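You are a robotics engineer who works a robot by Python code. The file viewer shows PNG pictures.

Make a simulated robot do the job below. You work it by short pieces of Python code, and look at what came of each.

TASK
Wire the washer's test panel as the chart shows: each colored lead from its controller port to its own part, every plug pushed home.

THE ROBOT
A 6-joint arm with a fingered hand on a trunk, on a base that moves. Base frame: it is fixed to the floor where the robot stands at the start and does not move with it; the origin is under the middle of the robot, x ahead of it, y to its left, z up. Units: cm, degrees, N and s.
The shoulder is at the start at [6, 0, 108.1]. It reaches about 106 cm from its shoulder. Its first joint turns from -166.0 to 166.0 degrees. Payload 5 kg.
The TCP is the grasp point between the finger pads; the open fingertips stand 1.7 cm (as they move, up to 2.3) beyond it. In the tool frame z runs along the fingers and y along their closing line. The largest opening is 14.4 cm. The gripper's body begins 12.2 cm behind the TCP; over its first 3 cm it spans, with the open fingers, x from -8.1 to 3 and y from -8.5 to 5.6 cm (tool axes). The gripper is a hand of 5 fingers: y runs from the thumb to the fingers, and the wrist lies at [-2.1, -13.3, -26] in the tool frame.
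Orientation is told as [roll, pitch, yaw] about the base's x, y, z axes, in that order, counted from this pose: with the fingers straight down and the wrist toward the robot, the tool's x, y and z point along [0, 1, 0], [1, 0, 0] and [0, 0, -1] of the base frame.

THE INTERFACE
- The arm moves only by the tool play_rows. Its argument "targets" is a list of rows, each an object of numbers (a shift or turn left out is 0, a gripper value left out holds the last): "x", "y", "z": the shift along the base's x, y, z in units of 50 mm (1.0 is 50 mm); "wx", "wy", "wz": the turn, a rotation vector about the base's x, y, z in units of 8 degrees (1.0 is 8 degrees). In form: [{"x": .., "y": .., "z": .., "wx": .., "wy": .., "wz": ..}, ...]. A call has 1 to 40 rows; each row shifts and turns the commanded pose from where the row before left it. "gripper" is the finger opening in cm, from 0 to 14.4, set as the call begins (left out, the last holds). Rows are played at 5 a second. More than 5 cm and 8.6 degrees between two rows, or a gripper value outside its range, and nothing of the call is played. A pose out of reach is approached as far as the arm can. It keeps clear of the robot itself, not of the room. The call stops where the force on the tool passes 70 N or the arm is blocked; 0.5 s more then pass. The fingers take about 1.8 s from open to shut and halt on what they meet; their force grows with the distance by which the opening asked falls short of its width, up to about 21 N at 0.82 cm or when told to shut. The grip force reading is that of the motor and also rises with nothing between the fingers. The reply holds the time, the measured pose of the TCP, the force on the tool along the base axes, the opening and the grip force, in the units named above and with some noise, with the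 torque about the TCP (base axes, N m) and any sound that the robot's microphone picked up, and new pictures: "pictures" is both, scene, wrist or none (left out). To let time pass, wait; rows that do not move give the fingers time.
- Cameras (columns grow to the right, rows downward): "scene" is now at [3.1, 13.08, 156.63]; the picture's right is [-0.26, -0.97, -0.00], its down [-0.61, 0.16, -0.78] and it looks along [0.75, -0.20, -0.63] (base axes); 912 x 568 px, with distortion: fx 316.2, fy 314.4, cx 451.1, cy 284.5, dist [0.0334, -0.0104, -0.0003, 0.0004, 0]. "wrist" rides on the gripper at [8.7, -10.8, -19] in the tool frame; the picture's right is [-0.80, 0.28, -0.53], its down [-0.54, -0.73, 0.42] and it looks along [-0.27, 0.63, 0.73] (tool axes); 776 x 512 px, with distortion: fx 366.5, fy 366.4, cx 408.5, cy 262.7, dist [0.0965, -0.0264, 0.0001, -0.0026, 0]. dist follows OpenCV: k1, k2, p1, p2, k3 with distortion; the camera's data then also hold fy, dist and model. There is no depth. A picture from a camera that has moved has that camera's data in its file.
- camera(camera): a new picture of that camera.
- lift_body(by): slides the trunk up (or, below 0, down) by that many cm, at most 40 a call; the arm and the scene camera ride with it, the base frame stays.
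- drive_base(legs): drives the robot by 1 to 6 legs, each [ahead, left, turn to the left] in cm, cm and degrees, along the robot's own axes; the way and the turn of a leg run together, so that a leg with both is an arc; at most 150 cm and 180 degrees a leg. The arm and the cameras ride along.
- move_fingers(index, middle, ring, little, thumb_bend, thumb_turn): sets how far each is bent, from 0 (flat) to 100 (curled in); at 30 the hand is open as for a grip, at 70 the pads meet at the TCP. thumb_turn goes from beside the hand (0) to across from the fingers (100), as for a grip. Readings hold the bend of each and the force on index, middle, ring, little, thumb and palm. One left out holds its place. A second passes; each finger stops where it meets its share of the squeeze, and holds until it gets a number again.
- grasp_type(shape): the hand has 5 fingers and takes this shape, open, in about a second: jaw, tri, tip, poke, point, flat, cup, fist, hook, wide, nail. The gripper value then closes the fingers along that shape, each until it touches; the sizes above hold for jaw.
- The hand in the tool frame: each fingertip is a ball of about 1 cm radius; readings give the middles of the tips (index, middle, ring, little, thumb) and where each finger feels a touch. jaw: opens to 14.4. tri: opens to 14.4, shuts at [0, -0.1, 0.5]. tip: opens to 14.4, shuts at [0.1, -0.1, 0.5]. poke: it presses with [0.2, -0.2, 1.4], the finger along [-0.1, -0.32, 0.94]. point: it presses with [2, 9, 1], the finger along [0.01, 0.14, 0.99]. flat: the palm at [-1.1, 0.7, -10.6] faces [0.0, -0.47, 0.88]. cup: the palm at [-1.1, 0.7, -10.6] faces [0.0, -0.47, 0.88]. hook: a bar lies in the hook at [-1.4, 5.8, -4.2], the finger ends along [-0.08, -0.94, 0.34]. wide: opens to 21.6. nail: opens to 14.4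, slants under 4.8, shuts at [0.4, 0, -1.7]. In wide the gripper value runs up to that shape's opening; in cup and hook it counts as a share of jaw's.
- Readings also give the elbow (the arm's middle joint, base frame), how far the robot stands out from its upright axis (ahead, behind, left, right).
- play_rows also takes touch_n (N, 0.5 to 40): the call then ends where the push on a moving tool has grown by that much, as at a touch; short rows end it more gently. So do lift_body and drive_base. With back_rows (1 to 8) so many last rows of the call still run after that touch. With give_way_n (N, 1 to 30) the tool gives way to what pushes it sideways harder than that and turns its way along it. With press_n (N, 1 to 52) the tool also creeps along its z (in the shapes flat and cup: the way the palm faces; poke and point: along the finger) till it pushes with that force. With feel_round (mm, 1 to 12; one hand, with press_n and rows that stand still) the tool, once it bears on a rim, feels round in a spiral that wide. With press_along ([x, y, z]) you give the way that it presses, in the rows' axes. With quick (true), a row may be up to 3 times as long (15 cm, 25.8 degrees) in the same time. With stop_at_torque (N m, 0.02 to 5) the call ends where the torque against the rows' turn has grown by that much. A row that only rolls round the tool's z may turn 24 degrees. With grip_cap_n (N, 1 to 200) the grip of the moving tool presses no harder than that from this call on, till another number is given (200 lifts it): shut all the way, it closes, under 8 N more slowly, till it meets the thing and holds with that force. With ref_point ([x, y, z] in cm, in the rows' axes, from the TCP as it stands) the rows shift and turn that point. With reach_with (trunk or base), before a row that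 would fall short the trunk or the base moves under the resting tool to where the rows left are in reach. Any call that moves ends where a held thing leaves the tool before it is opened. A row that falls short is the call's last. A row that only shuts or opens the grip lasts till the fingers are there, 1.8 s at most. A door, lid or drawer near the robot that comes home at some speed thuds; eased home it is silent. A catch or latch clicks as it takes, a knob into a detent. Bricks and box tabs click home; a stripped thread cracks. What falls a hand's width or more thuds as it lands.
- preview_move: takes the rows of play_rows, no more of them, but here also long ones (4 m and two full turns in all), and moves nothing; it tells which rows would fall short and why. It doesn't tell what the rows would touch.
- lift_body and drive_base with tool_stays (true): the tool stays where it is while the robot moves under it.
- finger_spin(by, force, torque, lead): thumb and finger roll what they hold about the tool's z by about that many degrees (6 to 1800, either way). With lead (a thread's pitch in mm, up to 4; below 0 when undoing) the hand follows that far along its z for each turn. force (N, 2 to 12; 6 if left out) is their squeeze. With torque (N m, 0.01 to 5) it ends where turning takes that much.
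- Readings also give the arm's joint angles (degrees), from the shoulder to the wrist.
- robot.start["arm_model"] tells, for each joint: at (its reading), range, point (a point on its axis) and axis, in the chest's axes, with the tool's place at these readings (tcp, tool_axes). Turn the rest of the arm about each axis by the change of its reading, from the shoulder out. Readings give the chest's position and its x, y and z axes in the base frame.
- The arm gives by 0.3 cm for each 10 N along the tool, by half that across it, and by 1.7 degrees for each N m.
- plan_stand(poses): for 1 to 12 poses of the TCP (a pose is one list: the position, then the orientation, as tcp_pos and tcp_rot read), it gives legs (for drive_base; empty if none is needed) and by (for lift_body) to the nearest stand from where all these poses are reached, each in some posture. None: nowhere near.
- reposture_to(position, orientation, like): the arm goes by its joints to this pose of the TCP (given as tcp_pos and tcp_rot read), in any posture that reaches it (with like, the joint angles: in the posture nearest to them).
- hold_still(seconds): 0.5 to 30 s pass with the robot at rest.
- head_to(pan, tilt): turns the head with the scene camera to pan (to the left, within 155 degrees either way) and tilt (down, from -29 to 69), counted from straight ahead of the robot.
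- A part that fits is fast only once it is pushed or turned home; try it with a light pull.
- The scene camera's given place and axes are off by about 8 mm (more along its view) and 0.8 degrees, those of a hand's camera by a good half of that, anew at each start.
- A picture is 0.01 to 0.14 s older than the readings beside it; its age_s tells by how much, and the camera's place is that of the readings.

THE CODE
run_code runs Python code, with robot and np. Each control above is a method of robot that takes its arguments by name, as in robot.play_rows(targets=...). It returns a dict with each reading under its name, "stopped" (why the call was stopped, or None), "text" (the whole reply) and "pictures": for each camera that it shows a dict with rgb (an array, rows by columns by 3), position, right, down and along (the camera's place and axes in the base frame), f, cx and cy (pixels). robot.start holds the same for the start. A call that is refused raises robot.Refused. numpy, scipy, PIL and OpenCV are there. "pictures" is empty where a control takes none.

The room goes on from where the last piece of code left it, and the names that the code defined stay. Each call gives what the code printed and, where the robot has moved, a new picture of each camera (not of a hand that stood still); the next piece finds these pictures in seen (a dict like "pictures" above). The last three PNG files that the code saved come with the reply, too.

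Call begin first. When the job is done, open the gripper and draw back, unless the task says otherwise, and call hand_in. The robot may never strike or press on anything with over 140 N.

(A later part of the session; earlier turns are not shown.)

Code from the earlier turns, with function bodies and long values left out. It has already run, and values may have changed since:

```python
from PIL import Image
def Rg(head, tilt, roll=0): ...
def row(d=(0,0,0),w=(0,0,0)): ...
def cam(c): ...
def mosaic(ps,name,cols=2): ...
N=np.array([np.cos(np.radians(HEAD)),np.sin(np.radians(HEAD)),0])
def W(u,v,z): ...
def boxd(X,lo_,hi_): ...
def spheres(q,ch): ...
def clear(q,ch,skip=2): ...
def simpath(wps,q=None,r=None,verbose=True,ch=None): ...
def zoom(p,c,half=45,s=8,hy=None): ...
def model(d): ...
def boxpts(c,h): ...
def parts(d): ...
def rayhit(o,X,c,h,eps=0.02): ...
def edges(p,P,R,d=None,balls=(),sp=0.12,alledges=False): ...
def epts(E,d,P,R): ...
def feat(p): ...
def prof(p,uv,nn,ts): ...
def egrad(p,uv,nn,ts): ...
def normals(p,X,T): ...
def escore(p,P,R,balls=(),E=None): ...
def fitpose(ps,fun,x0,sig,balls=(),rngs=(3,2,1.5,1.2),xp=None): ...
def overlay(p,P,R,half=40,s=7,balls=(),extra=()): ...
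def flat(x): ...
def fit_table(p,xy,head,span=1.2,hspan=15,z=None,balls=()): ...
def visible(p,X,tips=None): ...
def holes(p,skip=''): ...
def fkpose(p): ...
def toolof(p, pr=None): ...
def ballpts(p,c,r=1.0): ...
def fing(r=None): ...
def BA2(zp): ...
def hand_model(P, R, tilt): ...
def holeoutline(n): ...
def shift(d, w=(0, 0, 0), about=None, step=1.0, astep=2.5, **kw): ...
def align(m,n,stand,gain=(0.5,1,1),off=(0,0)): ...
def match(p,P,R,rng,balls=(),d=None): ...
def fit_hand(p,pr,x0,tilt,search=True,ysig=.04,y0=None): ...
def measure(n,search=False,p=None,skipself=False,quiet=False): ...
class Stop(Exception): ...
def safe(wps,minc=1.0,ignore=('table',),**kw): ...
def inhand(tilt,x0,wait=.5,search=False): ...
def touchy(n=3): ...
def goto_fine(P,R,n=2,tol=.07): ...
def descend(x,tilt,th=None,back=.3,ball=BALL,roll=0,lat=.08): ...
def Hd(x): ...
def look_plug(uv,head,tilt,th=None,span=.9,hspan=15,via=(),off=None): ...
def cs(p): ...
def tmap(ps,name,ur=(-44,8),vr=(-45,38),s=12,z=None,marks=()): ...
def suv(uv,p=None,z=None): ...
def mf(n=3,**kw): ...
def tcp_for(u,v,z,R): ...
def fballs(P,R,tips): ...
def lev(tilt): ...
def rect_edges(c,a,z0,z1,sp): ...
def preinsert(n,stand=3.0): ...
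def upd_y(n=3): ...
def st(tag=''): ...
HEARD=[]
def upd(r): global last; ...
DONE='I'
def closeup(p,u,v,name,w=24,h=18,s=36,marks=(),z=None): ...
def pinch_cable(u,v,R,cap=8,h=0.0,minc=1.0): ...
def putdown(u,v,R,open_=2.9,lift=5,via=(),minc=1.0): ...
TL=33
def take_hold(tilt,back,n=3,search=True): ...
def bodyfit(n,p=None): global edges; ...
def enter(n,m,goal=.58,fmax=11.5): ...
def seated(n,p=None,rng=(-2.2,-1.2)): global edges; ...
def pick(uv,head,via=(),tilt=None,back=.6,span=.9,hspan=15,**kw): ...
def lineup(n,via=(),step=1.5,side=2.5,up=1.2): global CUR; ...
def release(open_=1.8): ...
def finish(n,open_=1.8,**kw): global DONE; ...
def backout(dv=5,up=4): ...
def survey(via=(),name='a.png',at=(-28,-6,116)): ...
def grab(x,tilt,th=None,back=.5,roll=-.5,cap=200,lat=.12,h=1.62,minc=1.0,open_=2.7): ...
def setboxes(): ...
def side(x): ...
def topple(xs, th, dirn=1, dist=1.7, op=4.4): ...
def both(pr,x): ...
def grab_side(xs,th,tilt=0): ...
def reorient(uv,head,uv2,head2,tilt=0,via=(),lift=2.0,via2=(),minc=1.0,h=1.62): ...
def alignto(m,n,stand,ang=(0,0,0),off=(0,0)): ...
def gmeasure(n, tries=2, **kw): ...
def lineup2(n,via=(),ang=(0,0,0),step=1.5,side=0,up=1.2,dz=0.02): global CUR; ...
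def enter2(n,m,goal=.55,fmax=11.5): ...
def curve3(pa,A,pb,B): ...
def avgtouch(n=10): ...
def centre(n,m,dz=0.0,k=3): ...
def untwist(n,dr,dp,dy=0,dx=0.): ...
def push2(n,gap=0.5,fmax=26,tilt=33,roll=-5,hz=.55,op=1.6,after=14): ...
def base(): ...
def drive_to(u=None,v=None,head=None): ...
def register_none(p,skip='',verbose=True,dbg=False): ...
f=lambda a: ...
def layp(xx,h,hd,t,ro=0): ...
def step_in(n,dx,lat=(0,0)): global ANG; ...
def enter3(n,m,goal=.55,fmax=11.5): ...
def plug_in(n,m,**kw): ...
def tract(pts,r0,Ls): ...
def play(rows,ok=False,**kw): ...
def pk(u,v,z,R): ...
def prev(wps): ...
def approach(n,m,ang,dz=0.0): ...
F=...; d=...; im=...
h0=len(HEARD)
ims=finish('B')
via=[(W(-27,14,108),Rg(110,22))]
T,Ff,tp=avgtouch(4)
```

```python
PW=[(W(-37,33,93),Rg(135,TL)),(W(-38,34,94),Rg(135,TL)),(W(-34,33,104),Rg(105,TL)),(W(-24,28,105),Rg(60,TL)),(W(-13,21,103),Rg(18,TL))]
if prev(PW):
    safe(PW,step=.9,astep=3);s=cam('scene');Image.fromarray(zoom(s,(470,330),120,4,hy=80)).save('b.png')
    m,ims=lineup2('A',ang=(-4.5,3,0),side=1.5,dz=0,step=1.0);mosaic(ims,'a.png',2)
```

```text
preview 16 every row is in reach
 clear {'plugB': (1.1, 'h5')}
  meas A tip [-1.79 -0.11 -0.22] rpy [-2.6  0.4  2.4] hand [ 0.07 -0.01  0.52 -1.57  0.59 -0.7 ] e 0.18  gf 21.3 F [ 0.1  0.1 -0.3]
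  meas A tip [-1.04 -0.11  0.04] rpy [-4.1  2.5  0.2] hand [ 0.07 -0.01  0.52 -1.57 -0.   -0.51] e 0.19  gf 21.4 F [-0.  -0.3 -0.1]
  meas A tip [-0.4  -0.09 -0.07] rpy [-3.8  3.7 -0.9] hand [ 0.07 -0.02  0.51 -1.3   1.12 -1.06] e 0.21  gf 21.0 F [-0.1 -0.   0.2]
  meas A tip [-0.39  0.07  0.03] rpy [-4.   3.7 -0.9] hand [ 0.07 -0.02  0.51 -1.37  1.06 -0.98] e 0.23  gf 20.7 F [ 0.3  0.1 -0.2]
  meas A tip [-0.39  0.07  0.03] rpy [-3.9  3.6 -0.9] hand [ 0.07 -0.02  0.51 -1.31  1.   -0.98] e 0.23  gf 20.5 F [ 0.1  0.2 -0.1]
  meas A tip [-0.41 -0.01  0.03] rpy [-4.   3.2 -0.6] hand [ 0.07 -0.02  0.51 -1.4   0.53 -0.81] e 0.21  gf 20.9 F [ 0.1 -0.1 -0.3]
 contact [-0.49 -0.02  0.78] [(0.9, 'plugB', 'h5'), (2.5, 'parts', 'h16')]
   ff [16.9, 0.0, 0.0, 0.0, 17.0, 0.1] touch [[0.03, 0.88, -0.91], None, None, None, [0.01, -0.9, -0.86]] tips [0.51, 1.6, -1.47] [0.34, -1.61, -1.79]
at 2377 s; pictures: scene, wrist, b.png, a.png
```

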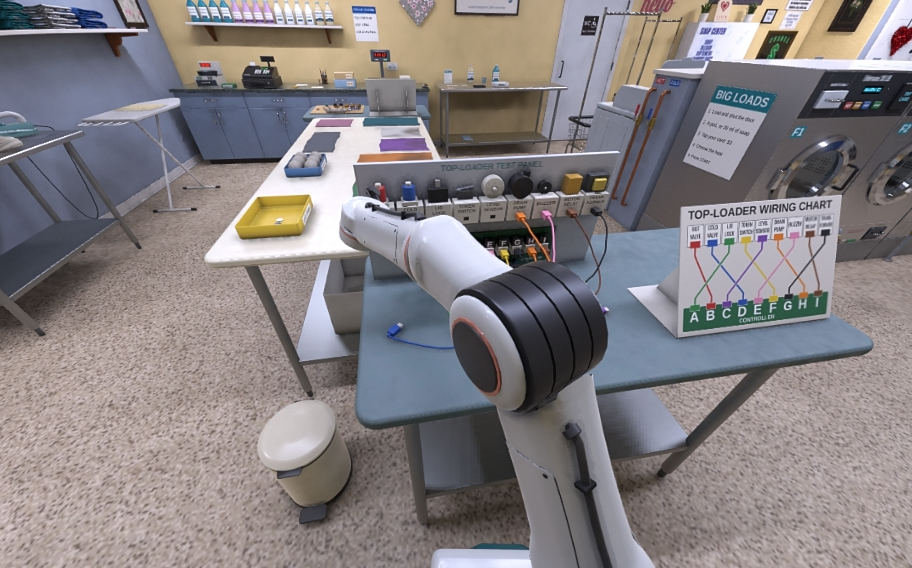

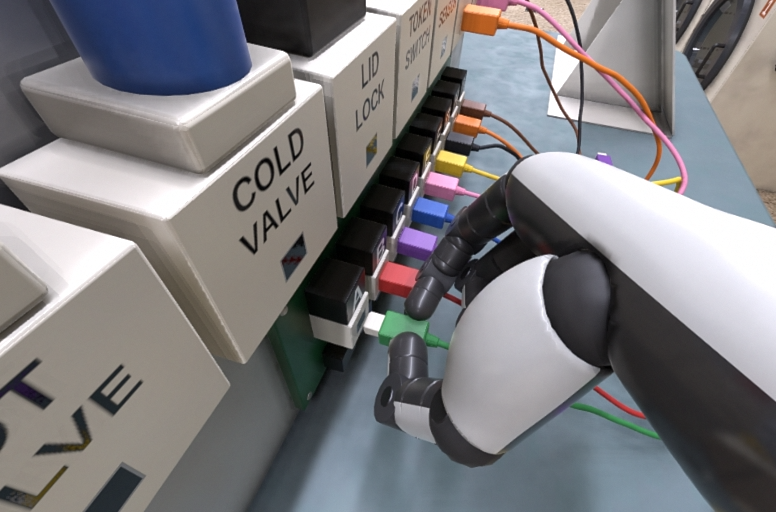

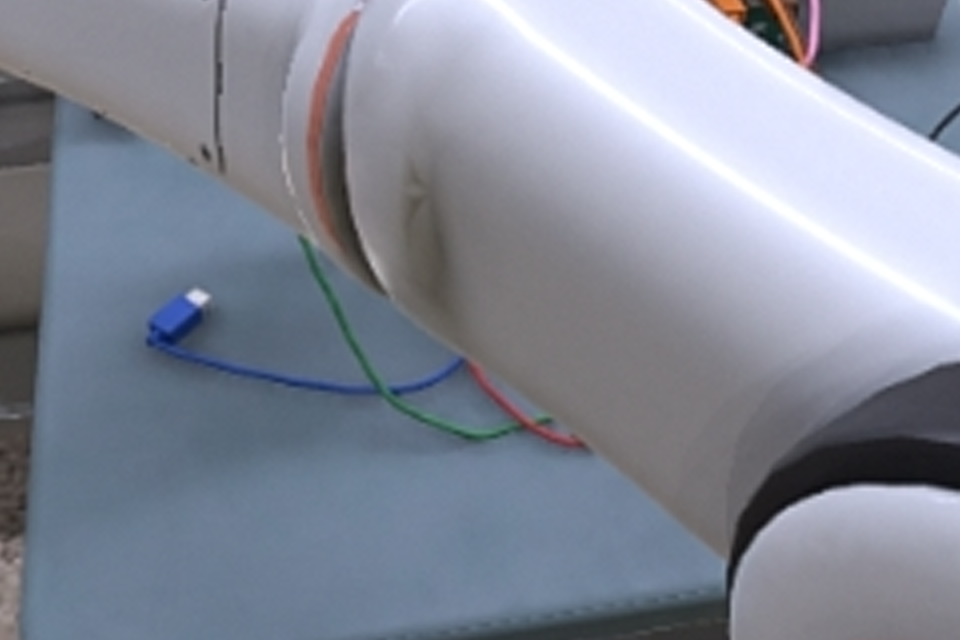

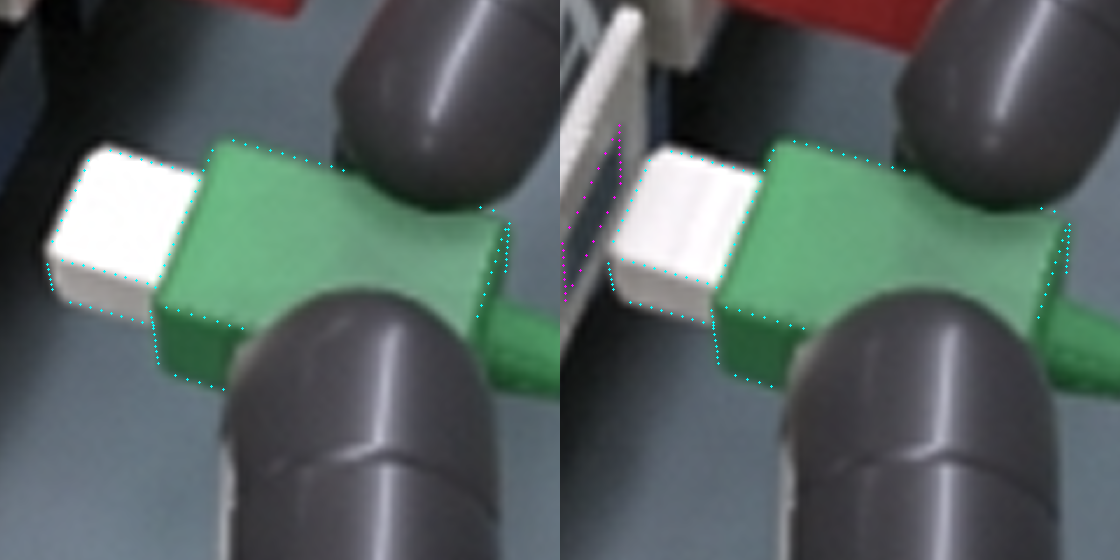

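```python
def enter3(n,m,goal=.55,fmax=11.5):
    d=m['err'].copy();F=np.zeros(3);tw=0
    if d[0]<-.33: play([row(N*(-d[0]-.3)/2)]*2);d[0]=-.3
    for i in range(24):
        if F[0]<-7.5 and d[0]>.09 and tw<4 and (abs(ANG[0])>1.5 or ANG[1]>4.5) and (d[0]<.45):
            tw+=1;d,F,im=untwist(n,float(np.clip(-ANG[0],-1.3,1.3)),float(np.clip(3-ANG[1],-1.2,0)),dx=.03)
        elif F[0]<-fmax or (F[0]<-7.5 and d[0]<.07): return d[0]>.44,d,im
        elif d[0]<.05 and F[0]>-2.5:
            lat=np.clip(-d[1:]*.6,-.09,.09)*(np.abs(d[1:])>.05);d,F,im=step_in(n,.13 if np.abs(d[1:]).max()<.13 else 0,lat)
        else: d,F,im=step_in(n,.15,(np.clip(F[1]*.012,-.03,.03),np.clip(F[2]*.006,-.03,.03)))
        if d[0]>=goal: return True,d,im
    return d[0]>.44,d,im
plug_in('A',m)
```

```text
in [-0.14 -0.11 -0.03] [-4.  5. -1.] F [ 0.2 -0.1 -0.2] hand [ 0.07 -0.02  0.5 ] 16.9 17.0
  in [-0.07 -0.01 -0.01] [-4.  4. -1.] F [-0.  -0.1 -0.3] hand [ 0.07 -0.02  0.5 ] 16.9 17.1
  in [ 0.05  0.04 -0.04] [-4.  3. -1.] F [-1.3 -1.2 -0.7] hand [ 0.08 -0.01  0.5 ] 17.4 16.6
  in [ 0.09  0.02 -0.03] [-4.  4. -1.] F [-2.2 -1.2 -1.4] hand [ 0.07 -0.01  0.49] 17.7 16.6
  in [ 0.12 -0.01 -0.03] [-4.  4. -1.] F [-3.3 -0.9 -0.8] hand [ 0.07 -0.01  0.48] 17.6 16.8
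  in [ 0.2  -0.12 -0.04] [-3.  4. -1.] F [-6.4 -0.2 -1.2] hand [ 0.03 -0.01  0.5 ] 17.9 17.6
  in [ 0.27 -0.08  0.02] [-2.  4. -2.] F [-6.4 -1.   0. ] hand [-0.01 -0.01  0.47] 18.0 17.5
  in [ 0.39 -0.08 -0.  ] [-2.  4. -3.] F [-7.7 -0.8 -0.4] hand [-0.03 -0.02  0.47] 18.4 17.7
  in [ 0.42 -0.04 -0.  ] [-2.  4. -3.] F [-6.1 -0.   1.3] hand [-0.03 -0.01  0.45] 20.6 18.5
  in [ 0.5  -0.19 -0.06] [-2.  4. -2.] F [-10.5   0.3   0.7] hand [-0.05 -0.02  0.43] 20.9 19.2
  in [ 0.53 -0.08 -0.01] [-0.  4. -3.] F [-11.    0.8   0.7] hand [-0.09 -0.02  0.4 ] 19.6 19.1
  in [ 0.6  -0.13 -0.04] [-1.  3. -3.] F [-12.2  -0.2   0.7] hand [-0.16 -0.02  0.38] 20.4 18.7
True [ 0.6  -0.13 -0.04]
 released F [-0.4  1.2  2.4] [2.7, 0.0, 0.1, 0.0, 0.0, 0.1] 1.84
 port A gap 0.50 [ 0.05 -0.01 -0.1   1.44 -2.08] e 0.16
  >> 2424.7 ['heard: snap']
  start F [ 0.3  0.  -0.1] touch 0.06; 0.08:-4 0.23:-8 0.36:-9 0.36:-11 0.39:-8 0.64:-8 0.55:-8 0.81:-11 0.80:-8 0.86:-10 0.89:-13 0.97:-15 end F [-15.1  -1.    1. ] [7.3, 0.0, 0.1, 0.1, 10.3, 0.0] [[0.62, 1.0, -0.94], None, None, None, [0.68, -0.58, -0.88]]
 port A gap 0.02 [-0.05  0.01  0.97 -2.48  2.17] e 0.17
I8HG9FE76DCBA [(2424.7, ['heard: snap'])]
at 2441 s; pictures: scene, wrist, a.png
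```

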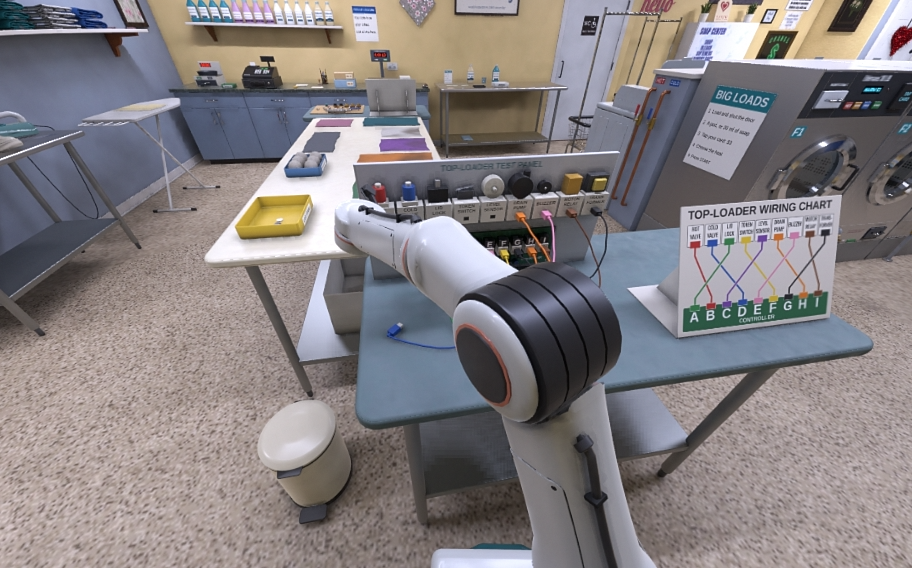

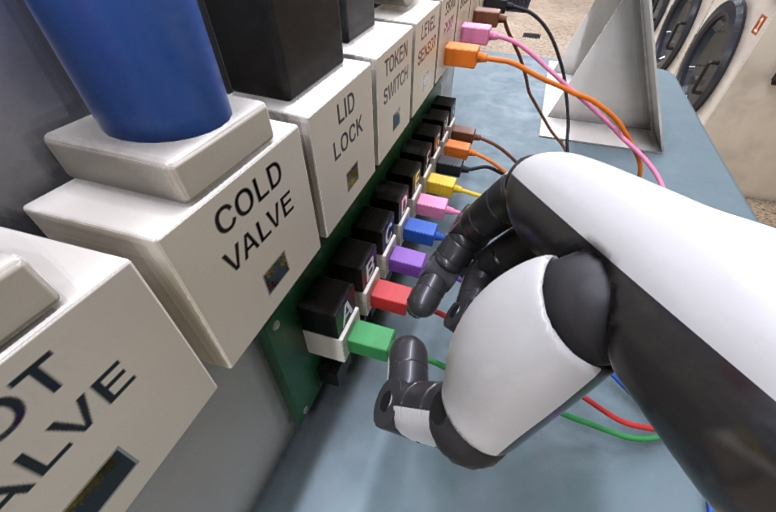

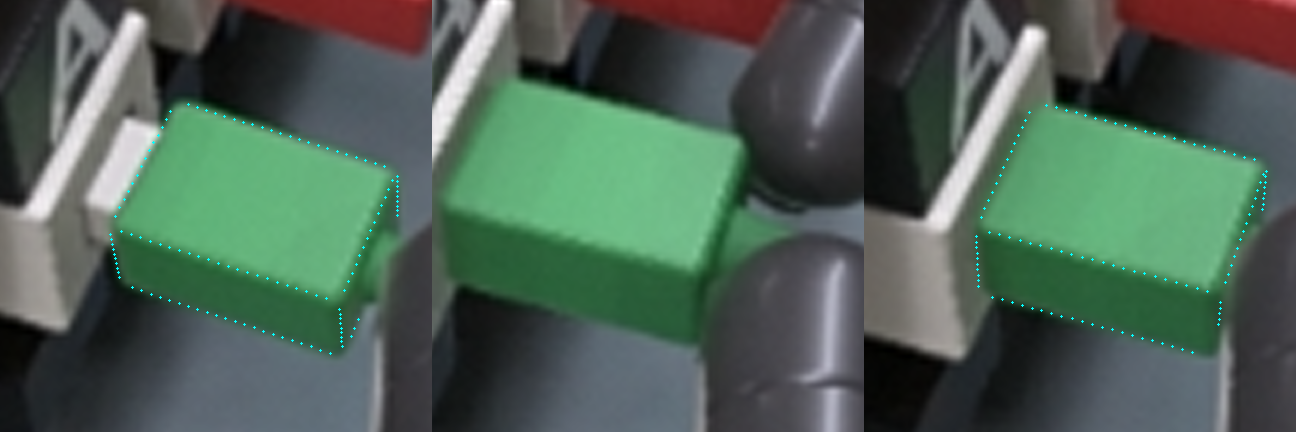

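```python
backout(dv=3);p,s=survey(at=(-27,2,116))
```

```text
at 2448 s; pictures: scene, wrist, a.png
```

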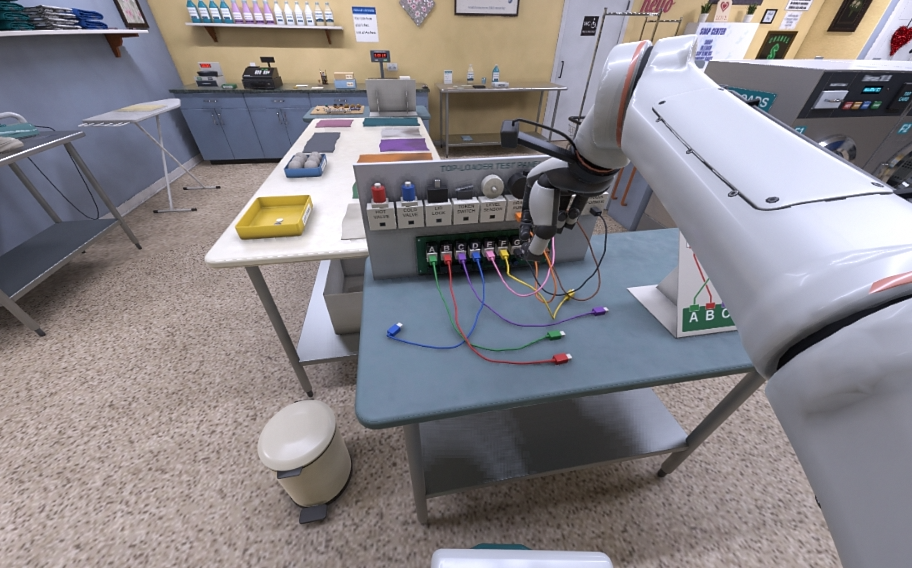

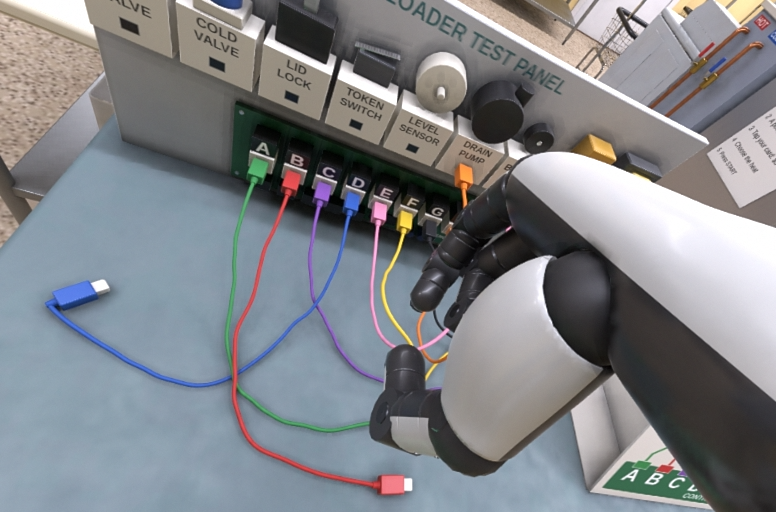

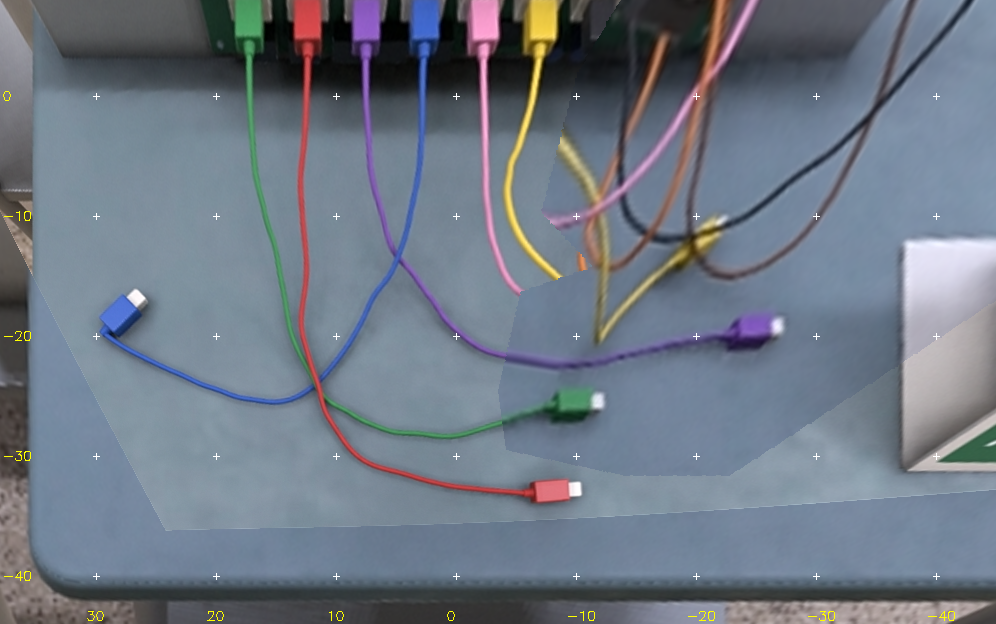

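```python
x=pick((-18.4,27.9),-33,via=[(W(-25,22,110),Rg(10,28))],back=.6,h=1.72)
T,Ff,tp=avgtouch(3);print(T,Ff,lev(33)@T.mean(0))
```

```text
plug [-18.38  27.82  90.65] head -35.7 e 0.14
 down err [-0.02  0.12 -0.09] F [0.2 0.3 0.2] None
 grip 20.8 1.18 [[0.18, 0.77, -1.25], [0.14, -0.97, -1.33]] F [0.16, -0.27, -0.07]
 hold: contact [-0.54  0.08  1.12] plug [-0.07  0.08  0.76  0.09 -0.18  3.27] e 0.20 gf 21.0
[[ 0.21  0.78 -1.2 ]
 [ 0.05 -0.99 -1.28]] [17.83 17.87] [-0.56  0.1   1.11]
at 2468 s; pictures: scene, wrist, a.png
```

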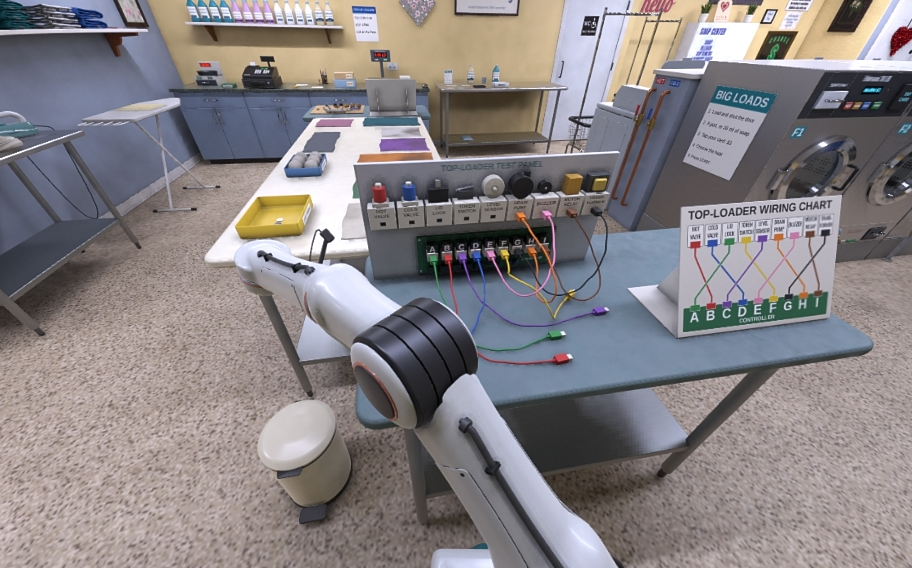

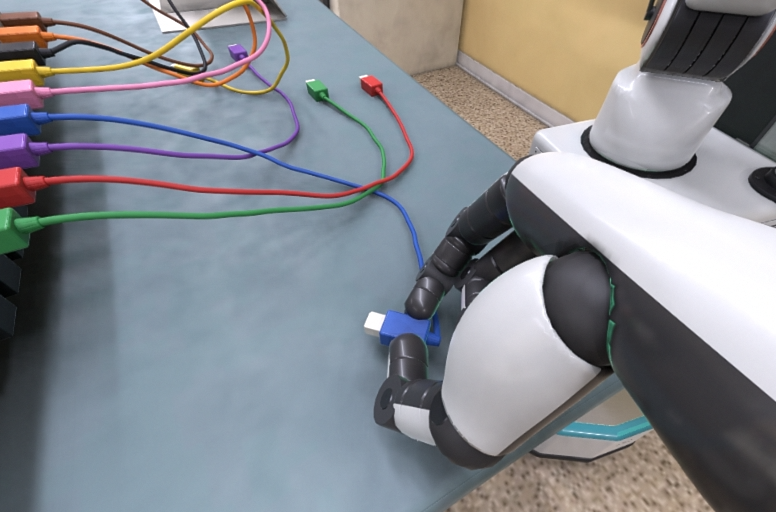

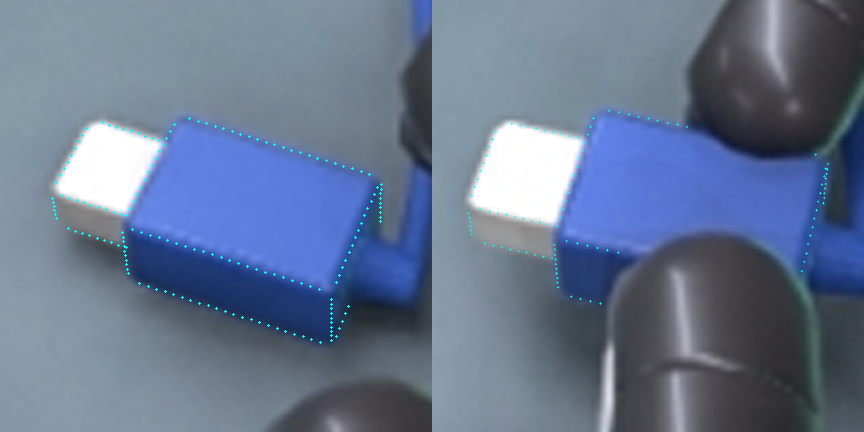

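```python
m,ims=lineup2('2',via=[(W(-15,25,99),Rg(-10,TL)),(W(-11,22,108),Rg(10,TL))],ang=(0,-1,0),side=0,step=1.0);mosaic(ims,'a.png',2)
```

```text
clear {}
  meas 2 tip [-1.75 -0.09  0.27] rpy [-0.1 -0.1 -3.2] hand [-0.03  0.1   0.83 -0.27  0.13  0.34] e 0.19  gf 21.0 F [-0.2  0.2 -0.1]
  meas 2 tip [-1.01 -0.04 -0.06] rpy [-0.3 -0.9 -0.7] hand [-0.06  0.1   0.77 -0.63  0.14 -0.23] e 0.35  gf 20.9 F [-0.  -0.3 -0.3]
  meas 2 tip [-0.43 -0.03  0.04] rpy [ 0.1 -0.5 -0.6] hand [-0.06  0.12  0.78 -0.16  0.55 -0.64] e 0.23  gf 20.7 F [-0.2 -0.2 -0.2]
 contact [-0.62  0.13  1.08] [(2.2, 'parts', 'h2'), (5.4, 'plate', 'h2')]
   ff [18.4, 0.1, 0.0, 0.0, 18.4, 0.0] touch [[0.07, 0.82, -1.19], None, None, None, [0.13, -0.98, -1.34]] tips [0.4, 1.5, -1.58] [0.38, -1.81, -1.76]
at 2481 s; pictures: scene, wrist, a.png
```

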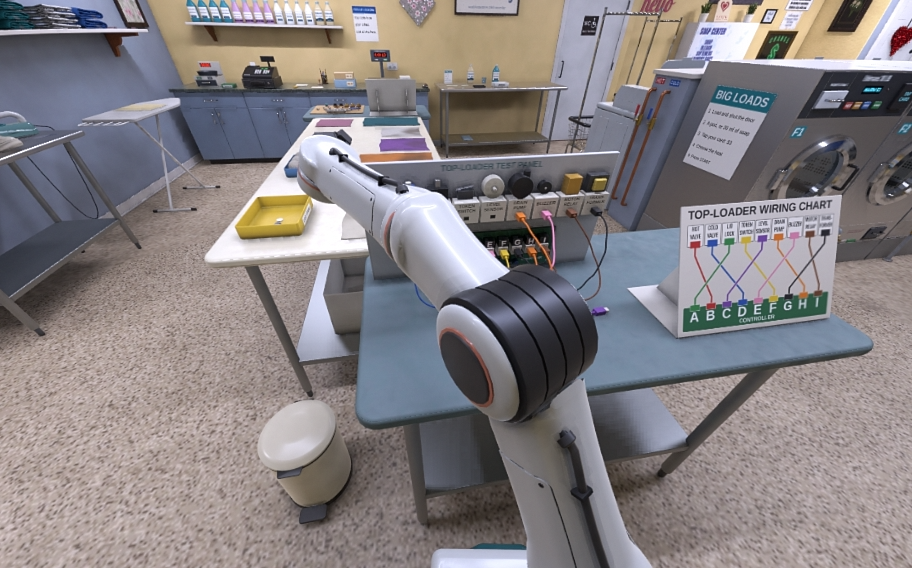

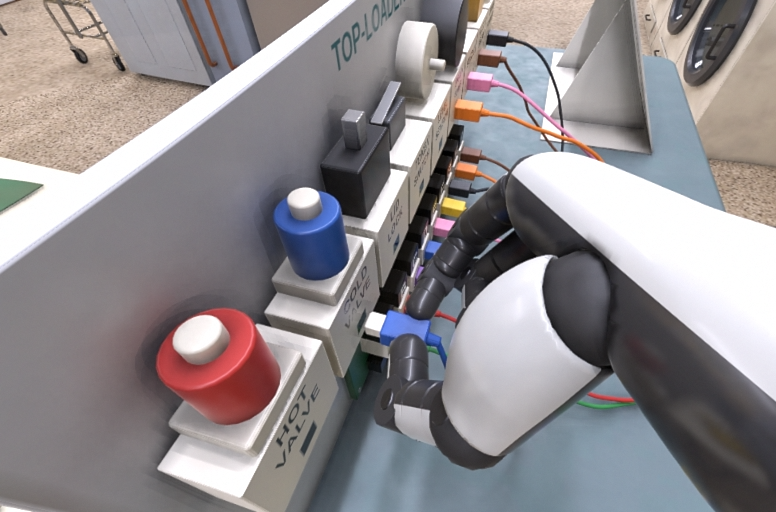

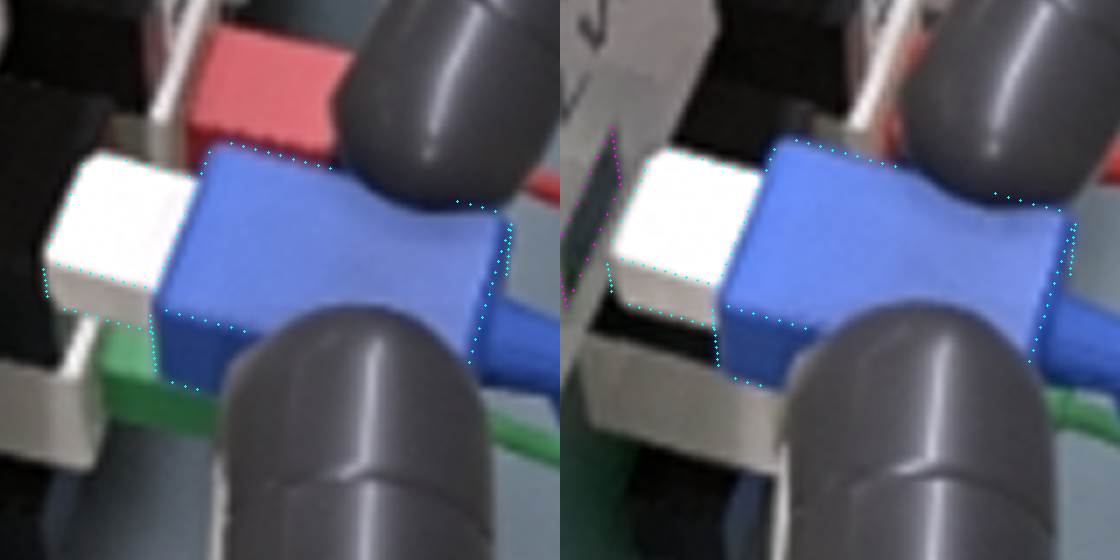

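```python
h0=len(HEARD)
if plug_in('2',m) and len(HEARD)>h0:
    import shutil;shutil.copy('a.png','b.png');backout(dv=0,up=5);p,s=survey(at=(-27,2,118))
```

```text
in [-0.11 -0.02 -0.  ] [ 0. -1. -0.] F [ 0.2 -0.3 -0.1] hand [-0.06  0.12  0.78] 18.4 18.3
  in [ 0.03 -0.04  0.06] [ 0. -2. -0.] F [-0.3 -0.3  0.3] hand [-0.06  0.12  0.79] 18.7 18.5
  in [ 0.11 -0.03  0.05] [-0. -1.  0.] F [-0.6 -0.9  0.6] hand [-0.08  0.12  0.77] 19.2 18.5
  in [ 0.15 -0.   -0.  ] [-0. -1.  1.] F [-2.   0.1  0.5] hand [-0.1   0.12  0.76] 19.4 19.1
  in [ 0.2  -0.03 -0.06] [-0. -1.  1.] F [-3.3 -0.6  1.6] hand [-0.11  0.12  0.75] 18.8 18.9
  in [ 0.29 -0.05 -0.07] [-1. -1.  1.] F [-4.  -0.4  0.5] hand [-0.11  0.12  0.73] 18.5 18.8
  in [ 0.47 -0.02 -0.02] [-1. -0.  1.] F [-5.1 -0.9  0. ] hand [-0.11  0.12  0.74] 18.7 18.3
  in [ 0.51 -0.02 -0.04] [-0. -1.  0.] F [-6.9 -1.8  0.5] hand [-0.1   0.12  0.76] 19.1 18.3
  in [ 0.57 -0.01  0.01] [-0. -0.  1.] F [-8.9 -0.4  0.8] hand [-0.14  0.12  0.73] 18.9 19.1
True [ 0.57 -0.01  0.01]
 released F [-0.5 -0.  -0.1] [0.0, 0.0, 0.0, 0.0, 0.3, 0.0] 1.83
 port 2 gap 0.56 [ 0.   -0.01  0.55 -2.35  0.97] e 0.17
  >> 2525.4 ['heard: snap']
  start F [0.2 0.  0. ] touch 0.37; 0.36:-4 0.40:-6 0.34:-9 0.46:-12 0.62:-9 0.62:-8 0.98:-10 0.98:-12 0.98:-15 end F [-15.5   0.3  -0. ] [0.8, 0.0, 0.1, 0.0, 15.9, 0.0] [[0.86, 0.69, -0.65], None, None, None, [1.05, -0.76, -0.81]]
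 port 2 gap 0.06 [ 0.04  0.01  0.81  0.38 -0.94] e 0.31
I8HG9FE76DCBA2 [(2525.4, ['heard: snap'])]
at 2543 s; pictures: scene, wrist, b.png, a.png
```

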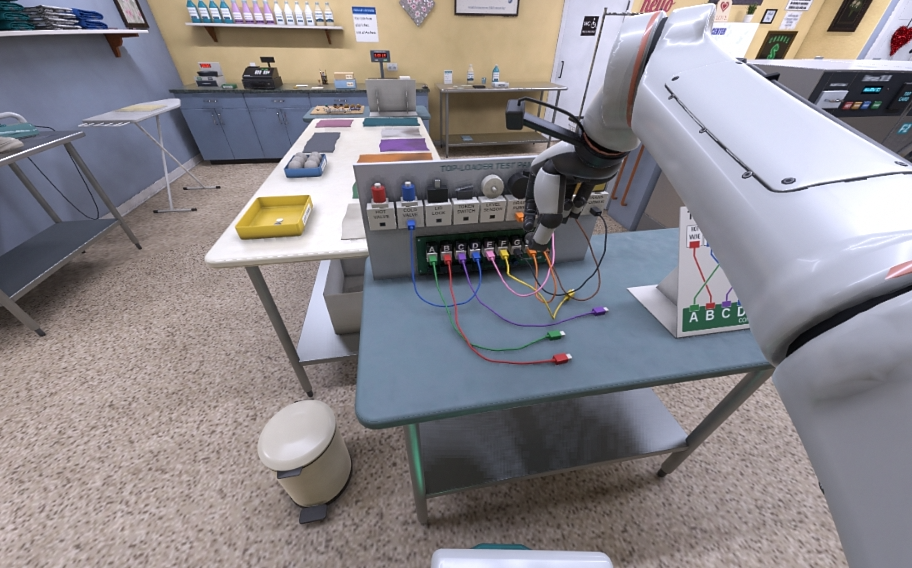

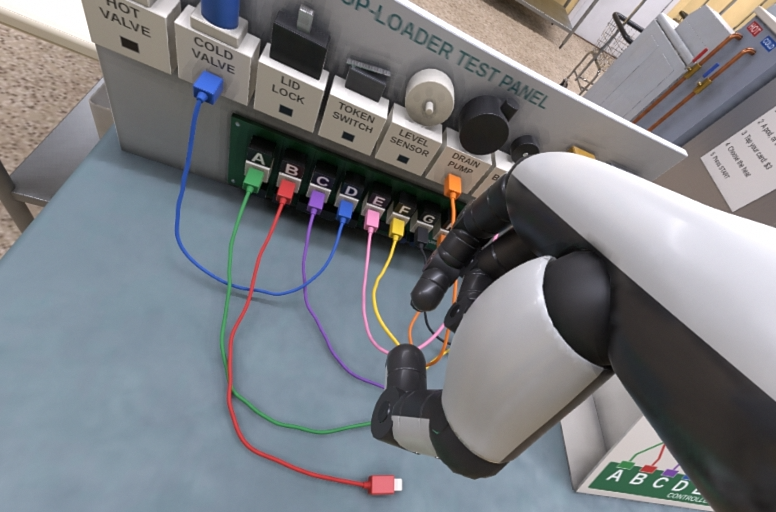

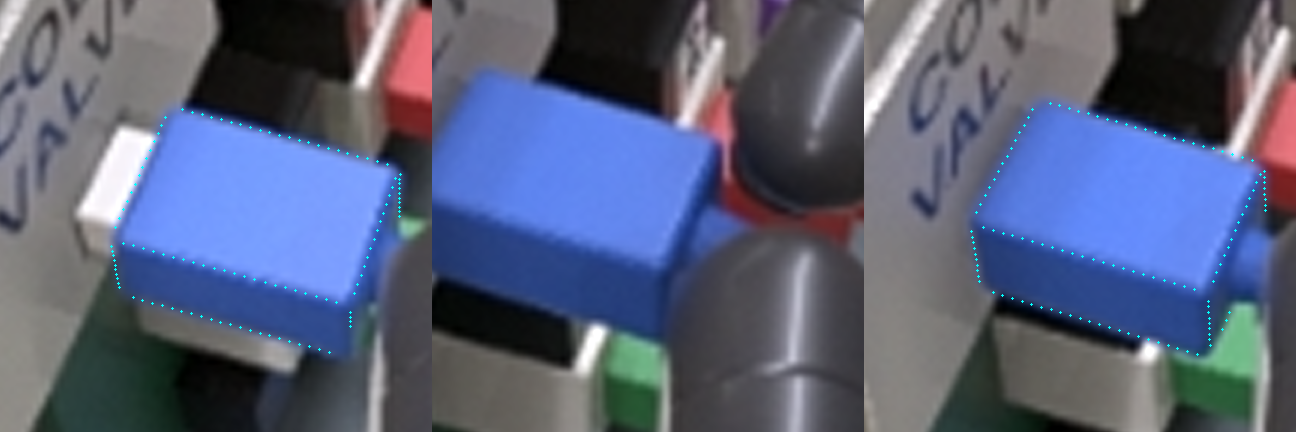

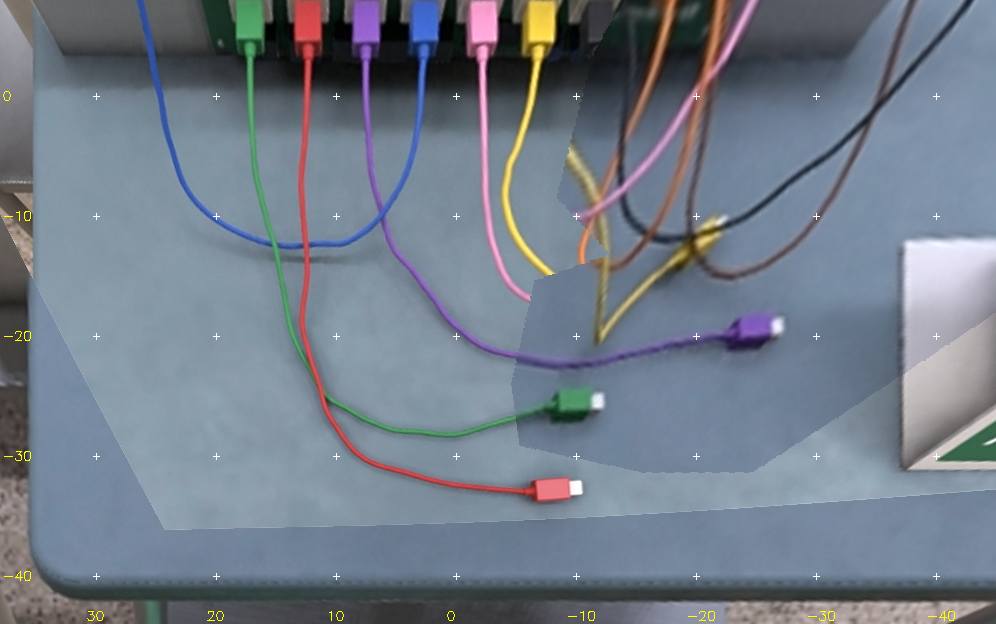

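```python
x=pick((-32.8,-8.0),-78,via=[(W(-31,-2,112),Rg(10,25)),(W(-33,-3,104),Rg(-50,TL))],back=.7,h=1.7,roll=2)
T,Ff,tp=avgtouch(3);print(T,Ff,lev(33)@T.mean(0))
```

```text
plug [-32.84  -7.77  90.65] head -75.3 e 0.16
 down err [ 0.1  -0.12  0.01] F [-0.  -0.1  0.3] None
 grip 20.9 1.38 [[0.13, 0.92, -1.14], [0.0, -0.91, -1.29]] F [0.07, -0.18, -0.11]
 hold: contact [-0.58 -0.04  1.05] plug [-0.03 -0.04  0.82 -2.28 -2.39 -1.35] e 0.16 gf 21.4
[[ 0.08  1.07 -1.1 ]
 [ 0.11 -0.78 -1.26]] [16.3  16.53] [-0.57 -0.14  1.04]
at 2564 s; pictures: scene, wrist, a.png
```

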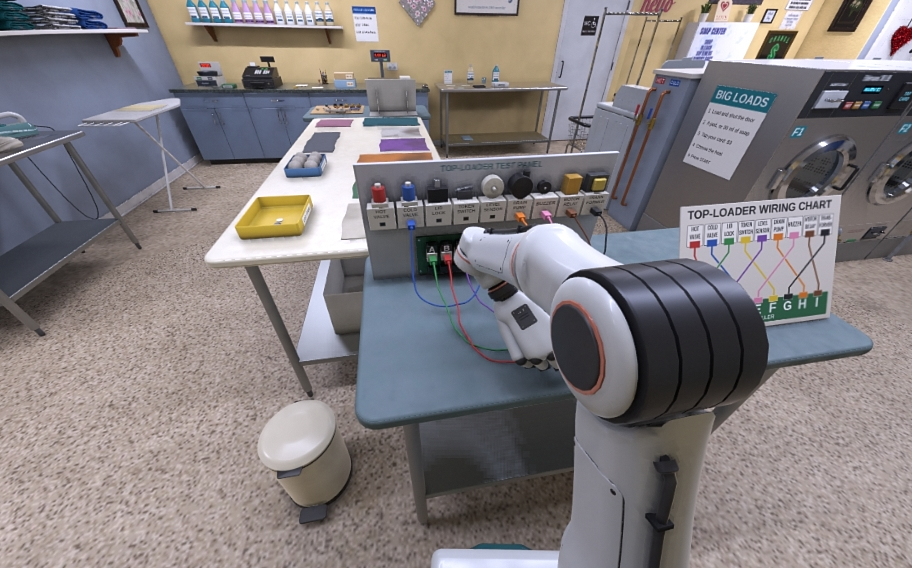

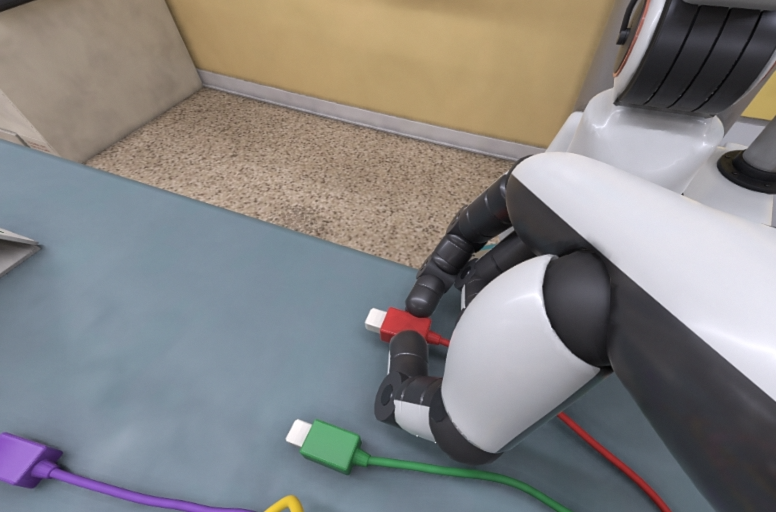

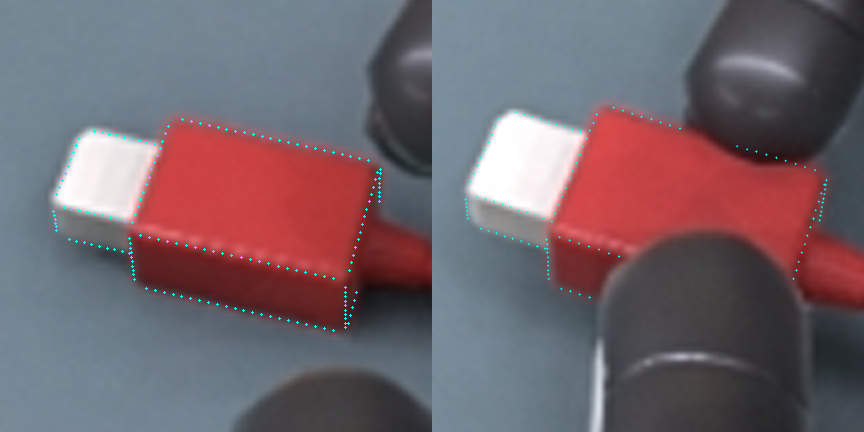

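```python
m,ims=lineup2('1',via=[(W(-33,-5,102),Rg(-60,TL)),(W(-30,4,112),Rg(-25,TL)),(W(-26,18,114),Rg(0,TL)),(W(-16,28,112),Rg(10,TL))],ang=(0,-1,0),side=0,step=1.2);mosaic(ims,'a.png',2)
```

```text
clear {}
  meas 1 tip [-1.77 -0.   -0.19] rpy [-1.1  1.   0.1] hand [-0.09 -0.02  0.79 -2.17 -1.14 -1.26] e 0.18  gf 21.0 F [ 0.   0.1 -0.1]
  meas 1 tip [-0.97  0.03  0.03] rpy [ 0.1  0.4 -0.7] hand [-0.08 -0.02  0.79 -1.83  0.02 -1.78] e 0.15  gf 21.4 F [-0.3 -0.2  0.3]
  meas 1 tip [-0.41 -0.08 -0.14] rpy [-0.6 -0.4  0. ] hand [-0.07 -0.07  0.71 -2.21  0.08 -1.54] e 0.21  gf 21.1 F [ 0.1  0.1 -0.2]
  meas 1 tip [-0.4  -0.05  0.09] rpy [-0.4 -0.8  0.2] hand [-0.07 -0.07  0.72 -2.06 -0.28 -1.34] e 0.20  gf 21.2 F [ 0.   0.2 -0.2]
  meas 1 tip [-0.38 -0.04  0.04] rpy [-0.2 -0.9  0.3] hand [-0.07 -0.07  0.72 -1.9  -0.33 -1.27] e 0.17  gf 21.1 F [-0.1 -0.3 -0.1]
 contact [-0.57 -0.09  0.91] [(1.7, 'plug2', 'h5'), (2.6, 'parts', 'h2')]
   ff [17.2, 0.0, 0.0, 0.0, 17.6, 0.1] touch [[-0.01, 0.93, -1.03], None, None, None, [0.03, -0.77, -1.18]] tips [0.43, 1.68, -1.6] [0.24, -1.69, -1.88]
at 2586 s; pictures: scene, wrist, a.png
```

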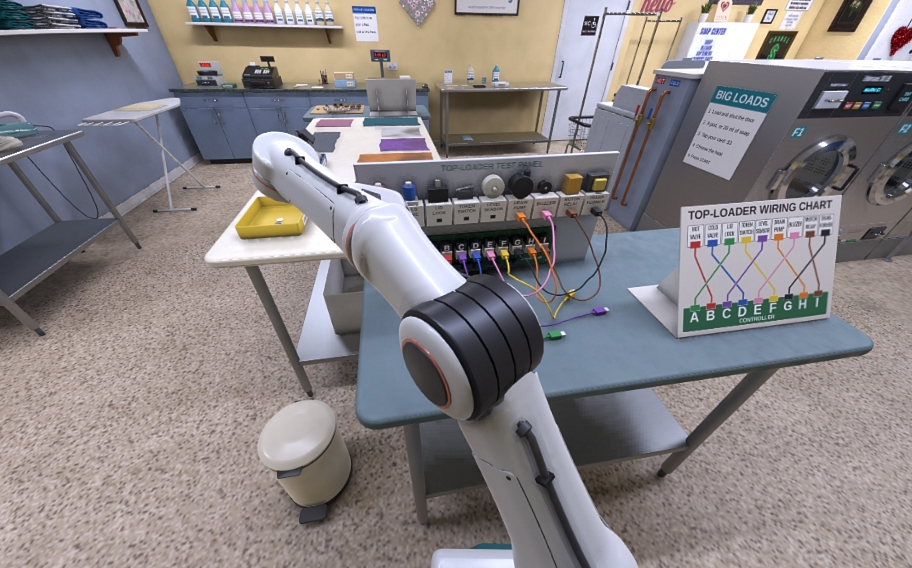

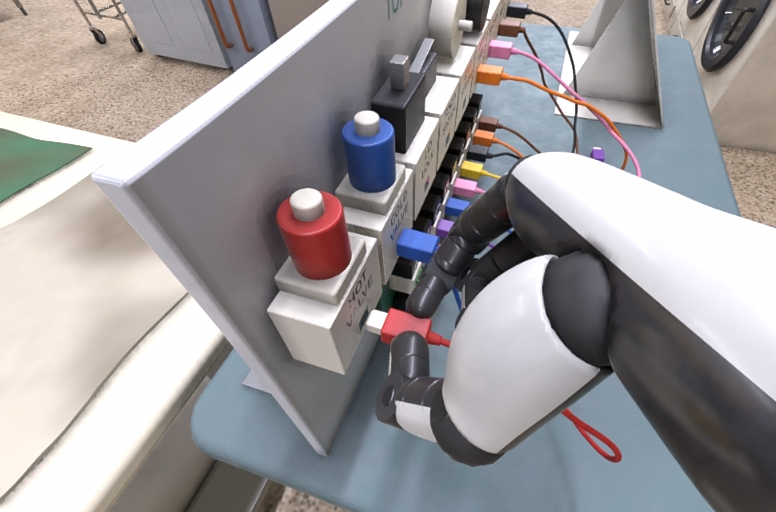

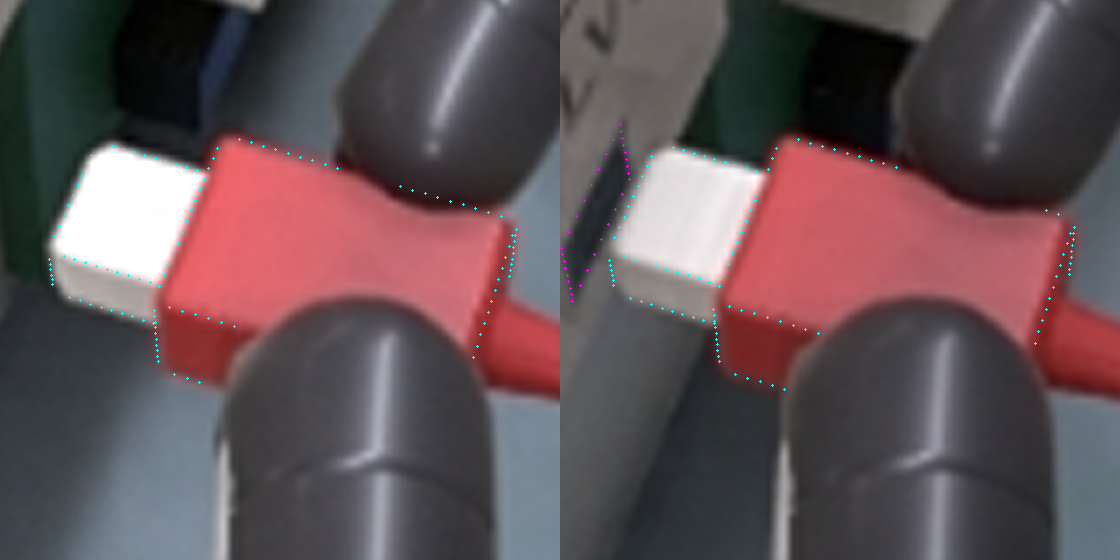

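```python
h0=len(HEARD)
if plug_in('1',m) and len(HEARD)>h0:
    shutil.copy('a.png','b.png');backout(dv=0,up=5);p,s=survey(at=(-28,-6,118))
```

```text
in [-0.31  0.01  0.1 ] [-0. -1.  1.] F [ 0.1 -0.  -0.6] hand [-0.07 -0.07  0.72] 17.2 17.4
  in [-0.12 -0.01  0.03] [-0. -1.  1.] F [-0.4  0.1 -0.2] hand [-0.07 -0.07  0.72] 17.2 17.5
  in [-0.01 -0.05  0.07] [ 0. -1. -0.] F [0.3 0.3 0.6] hand [-0.06 -0.07  0.72] 17.2 17.1
  in [ 0.08 -0.05  0.02] [-0. -2.  0.] F [-1.8  0.2  0.8] hand [-0.07 -0.07  0.71] 17.0 17.4
  in [0.15 0.03 0.05] [-0. -2.  0.] F [-1.9 -0.9  0.4] hand [-0.07 -0.07  0.72] 17.4 16.9
  in [0.26 0.03 0.02] [-0. -2.  1.] F [-4.2 -0.6  0.8] hand [-0.09 -0.07  0.72] 17.7 17.6
  in [0.35 0.04 0.05] [-1. -1.  1.] F [-3.8 -0.6  0.7] hand [-0.09 -0.07  0.71] 17.8 17.6
  in [ 0.44 -0.01 -0.05] [-1. -1.  2.] F [-6.6 -0.7  0.6] hand [-0.11 -0.07  0.7 ] 18.4 17.9
  in [0.52 0.04 0.02] [-1. -0.  3.] F [-7.6 -1.8  0.3] hand [-0.2  -0.07  0.69] 17.7 17.1
  in [0.59 0.04 0.03] [-0. -0.  2.] F [-9.9 -1.9  1.2] hand [-0.27 -0.07  0.67] 17.9 17.0
True [0.59 0.04 0.03]
 released F [-0.2 -0.1 -0. ] [0.1, 0.0, 0.0, 0.0, 0.2, 0.0] 1.72
 port 1 gap 0.53 [-0.02  0.    0.43 -1.87  2.58] e 0.26
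  >> 2629.3 ['heard: snap']
  start F [ 0.1 -0.4  0.2] touch 0.32; 0.40:-4 0.35:-9 0.37:-9 0.30:-12 0.57:-9 0.80:-10 0.81:-13 0.79:-15 end F [-16.   -2.5   0.3] [9.9, 0.0, 0.1, 0.1, 6.4, 0.0] [[1.01, 0.7, -0.44], None, None, None, [1.19, -0.72, -0.76]]
 port 1 gap 0.05 [-0.01  0.03 -0.2   0.03  0.76] e 0.27
I8HG9FE76DCBA21 [(2629.3, ['heard: snap'])]
at 2646 s; pictures: scene, wrist, b.png, a.png
```

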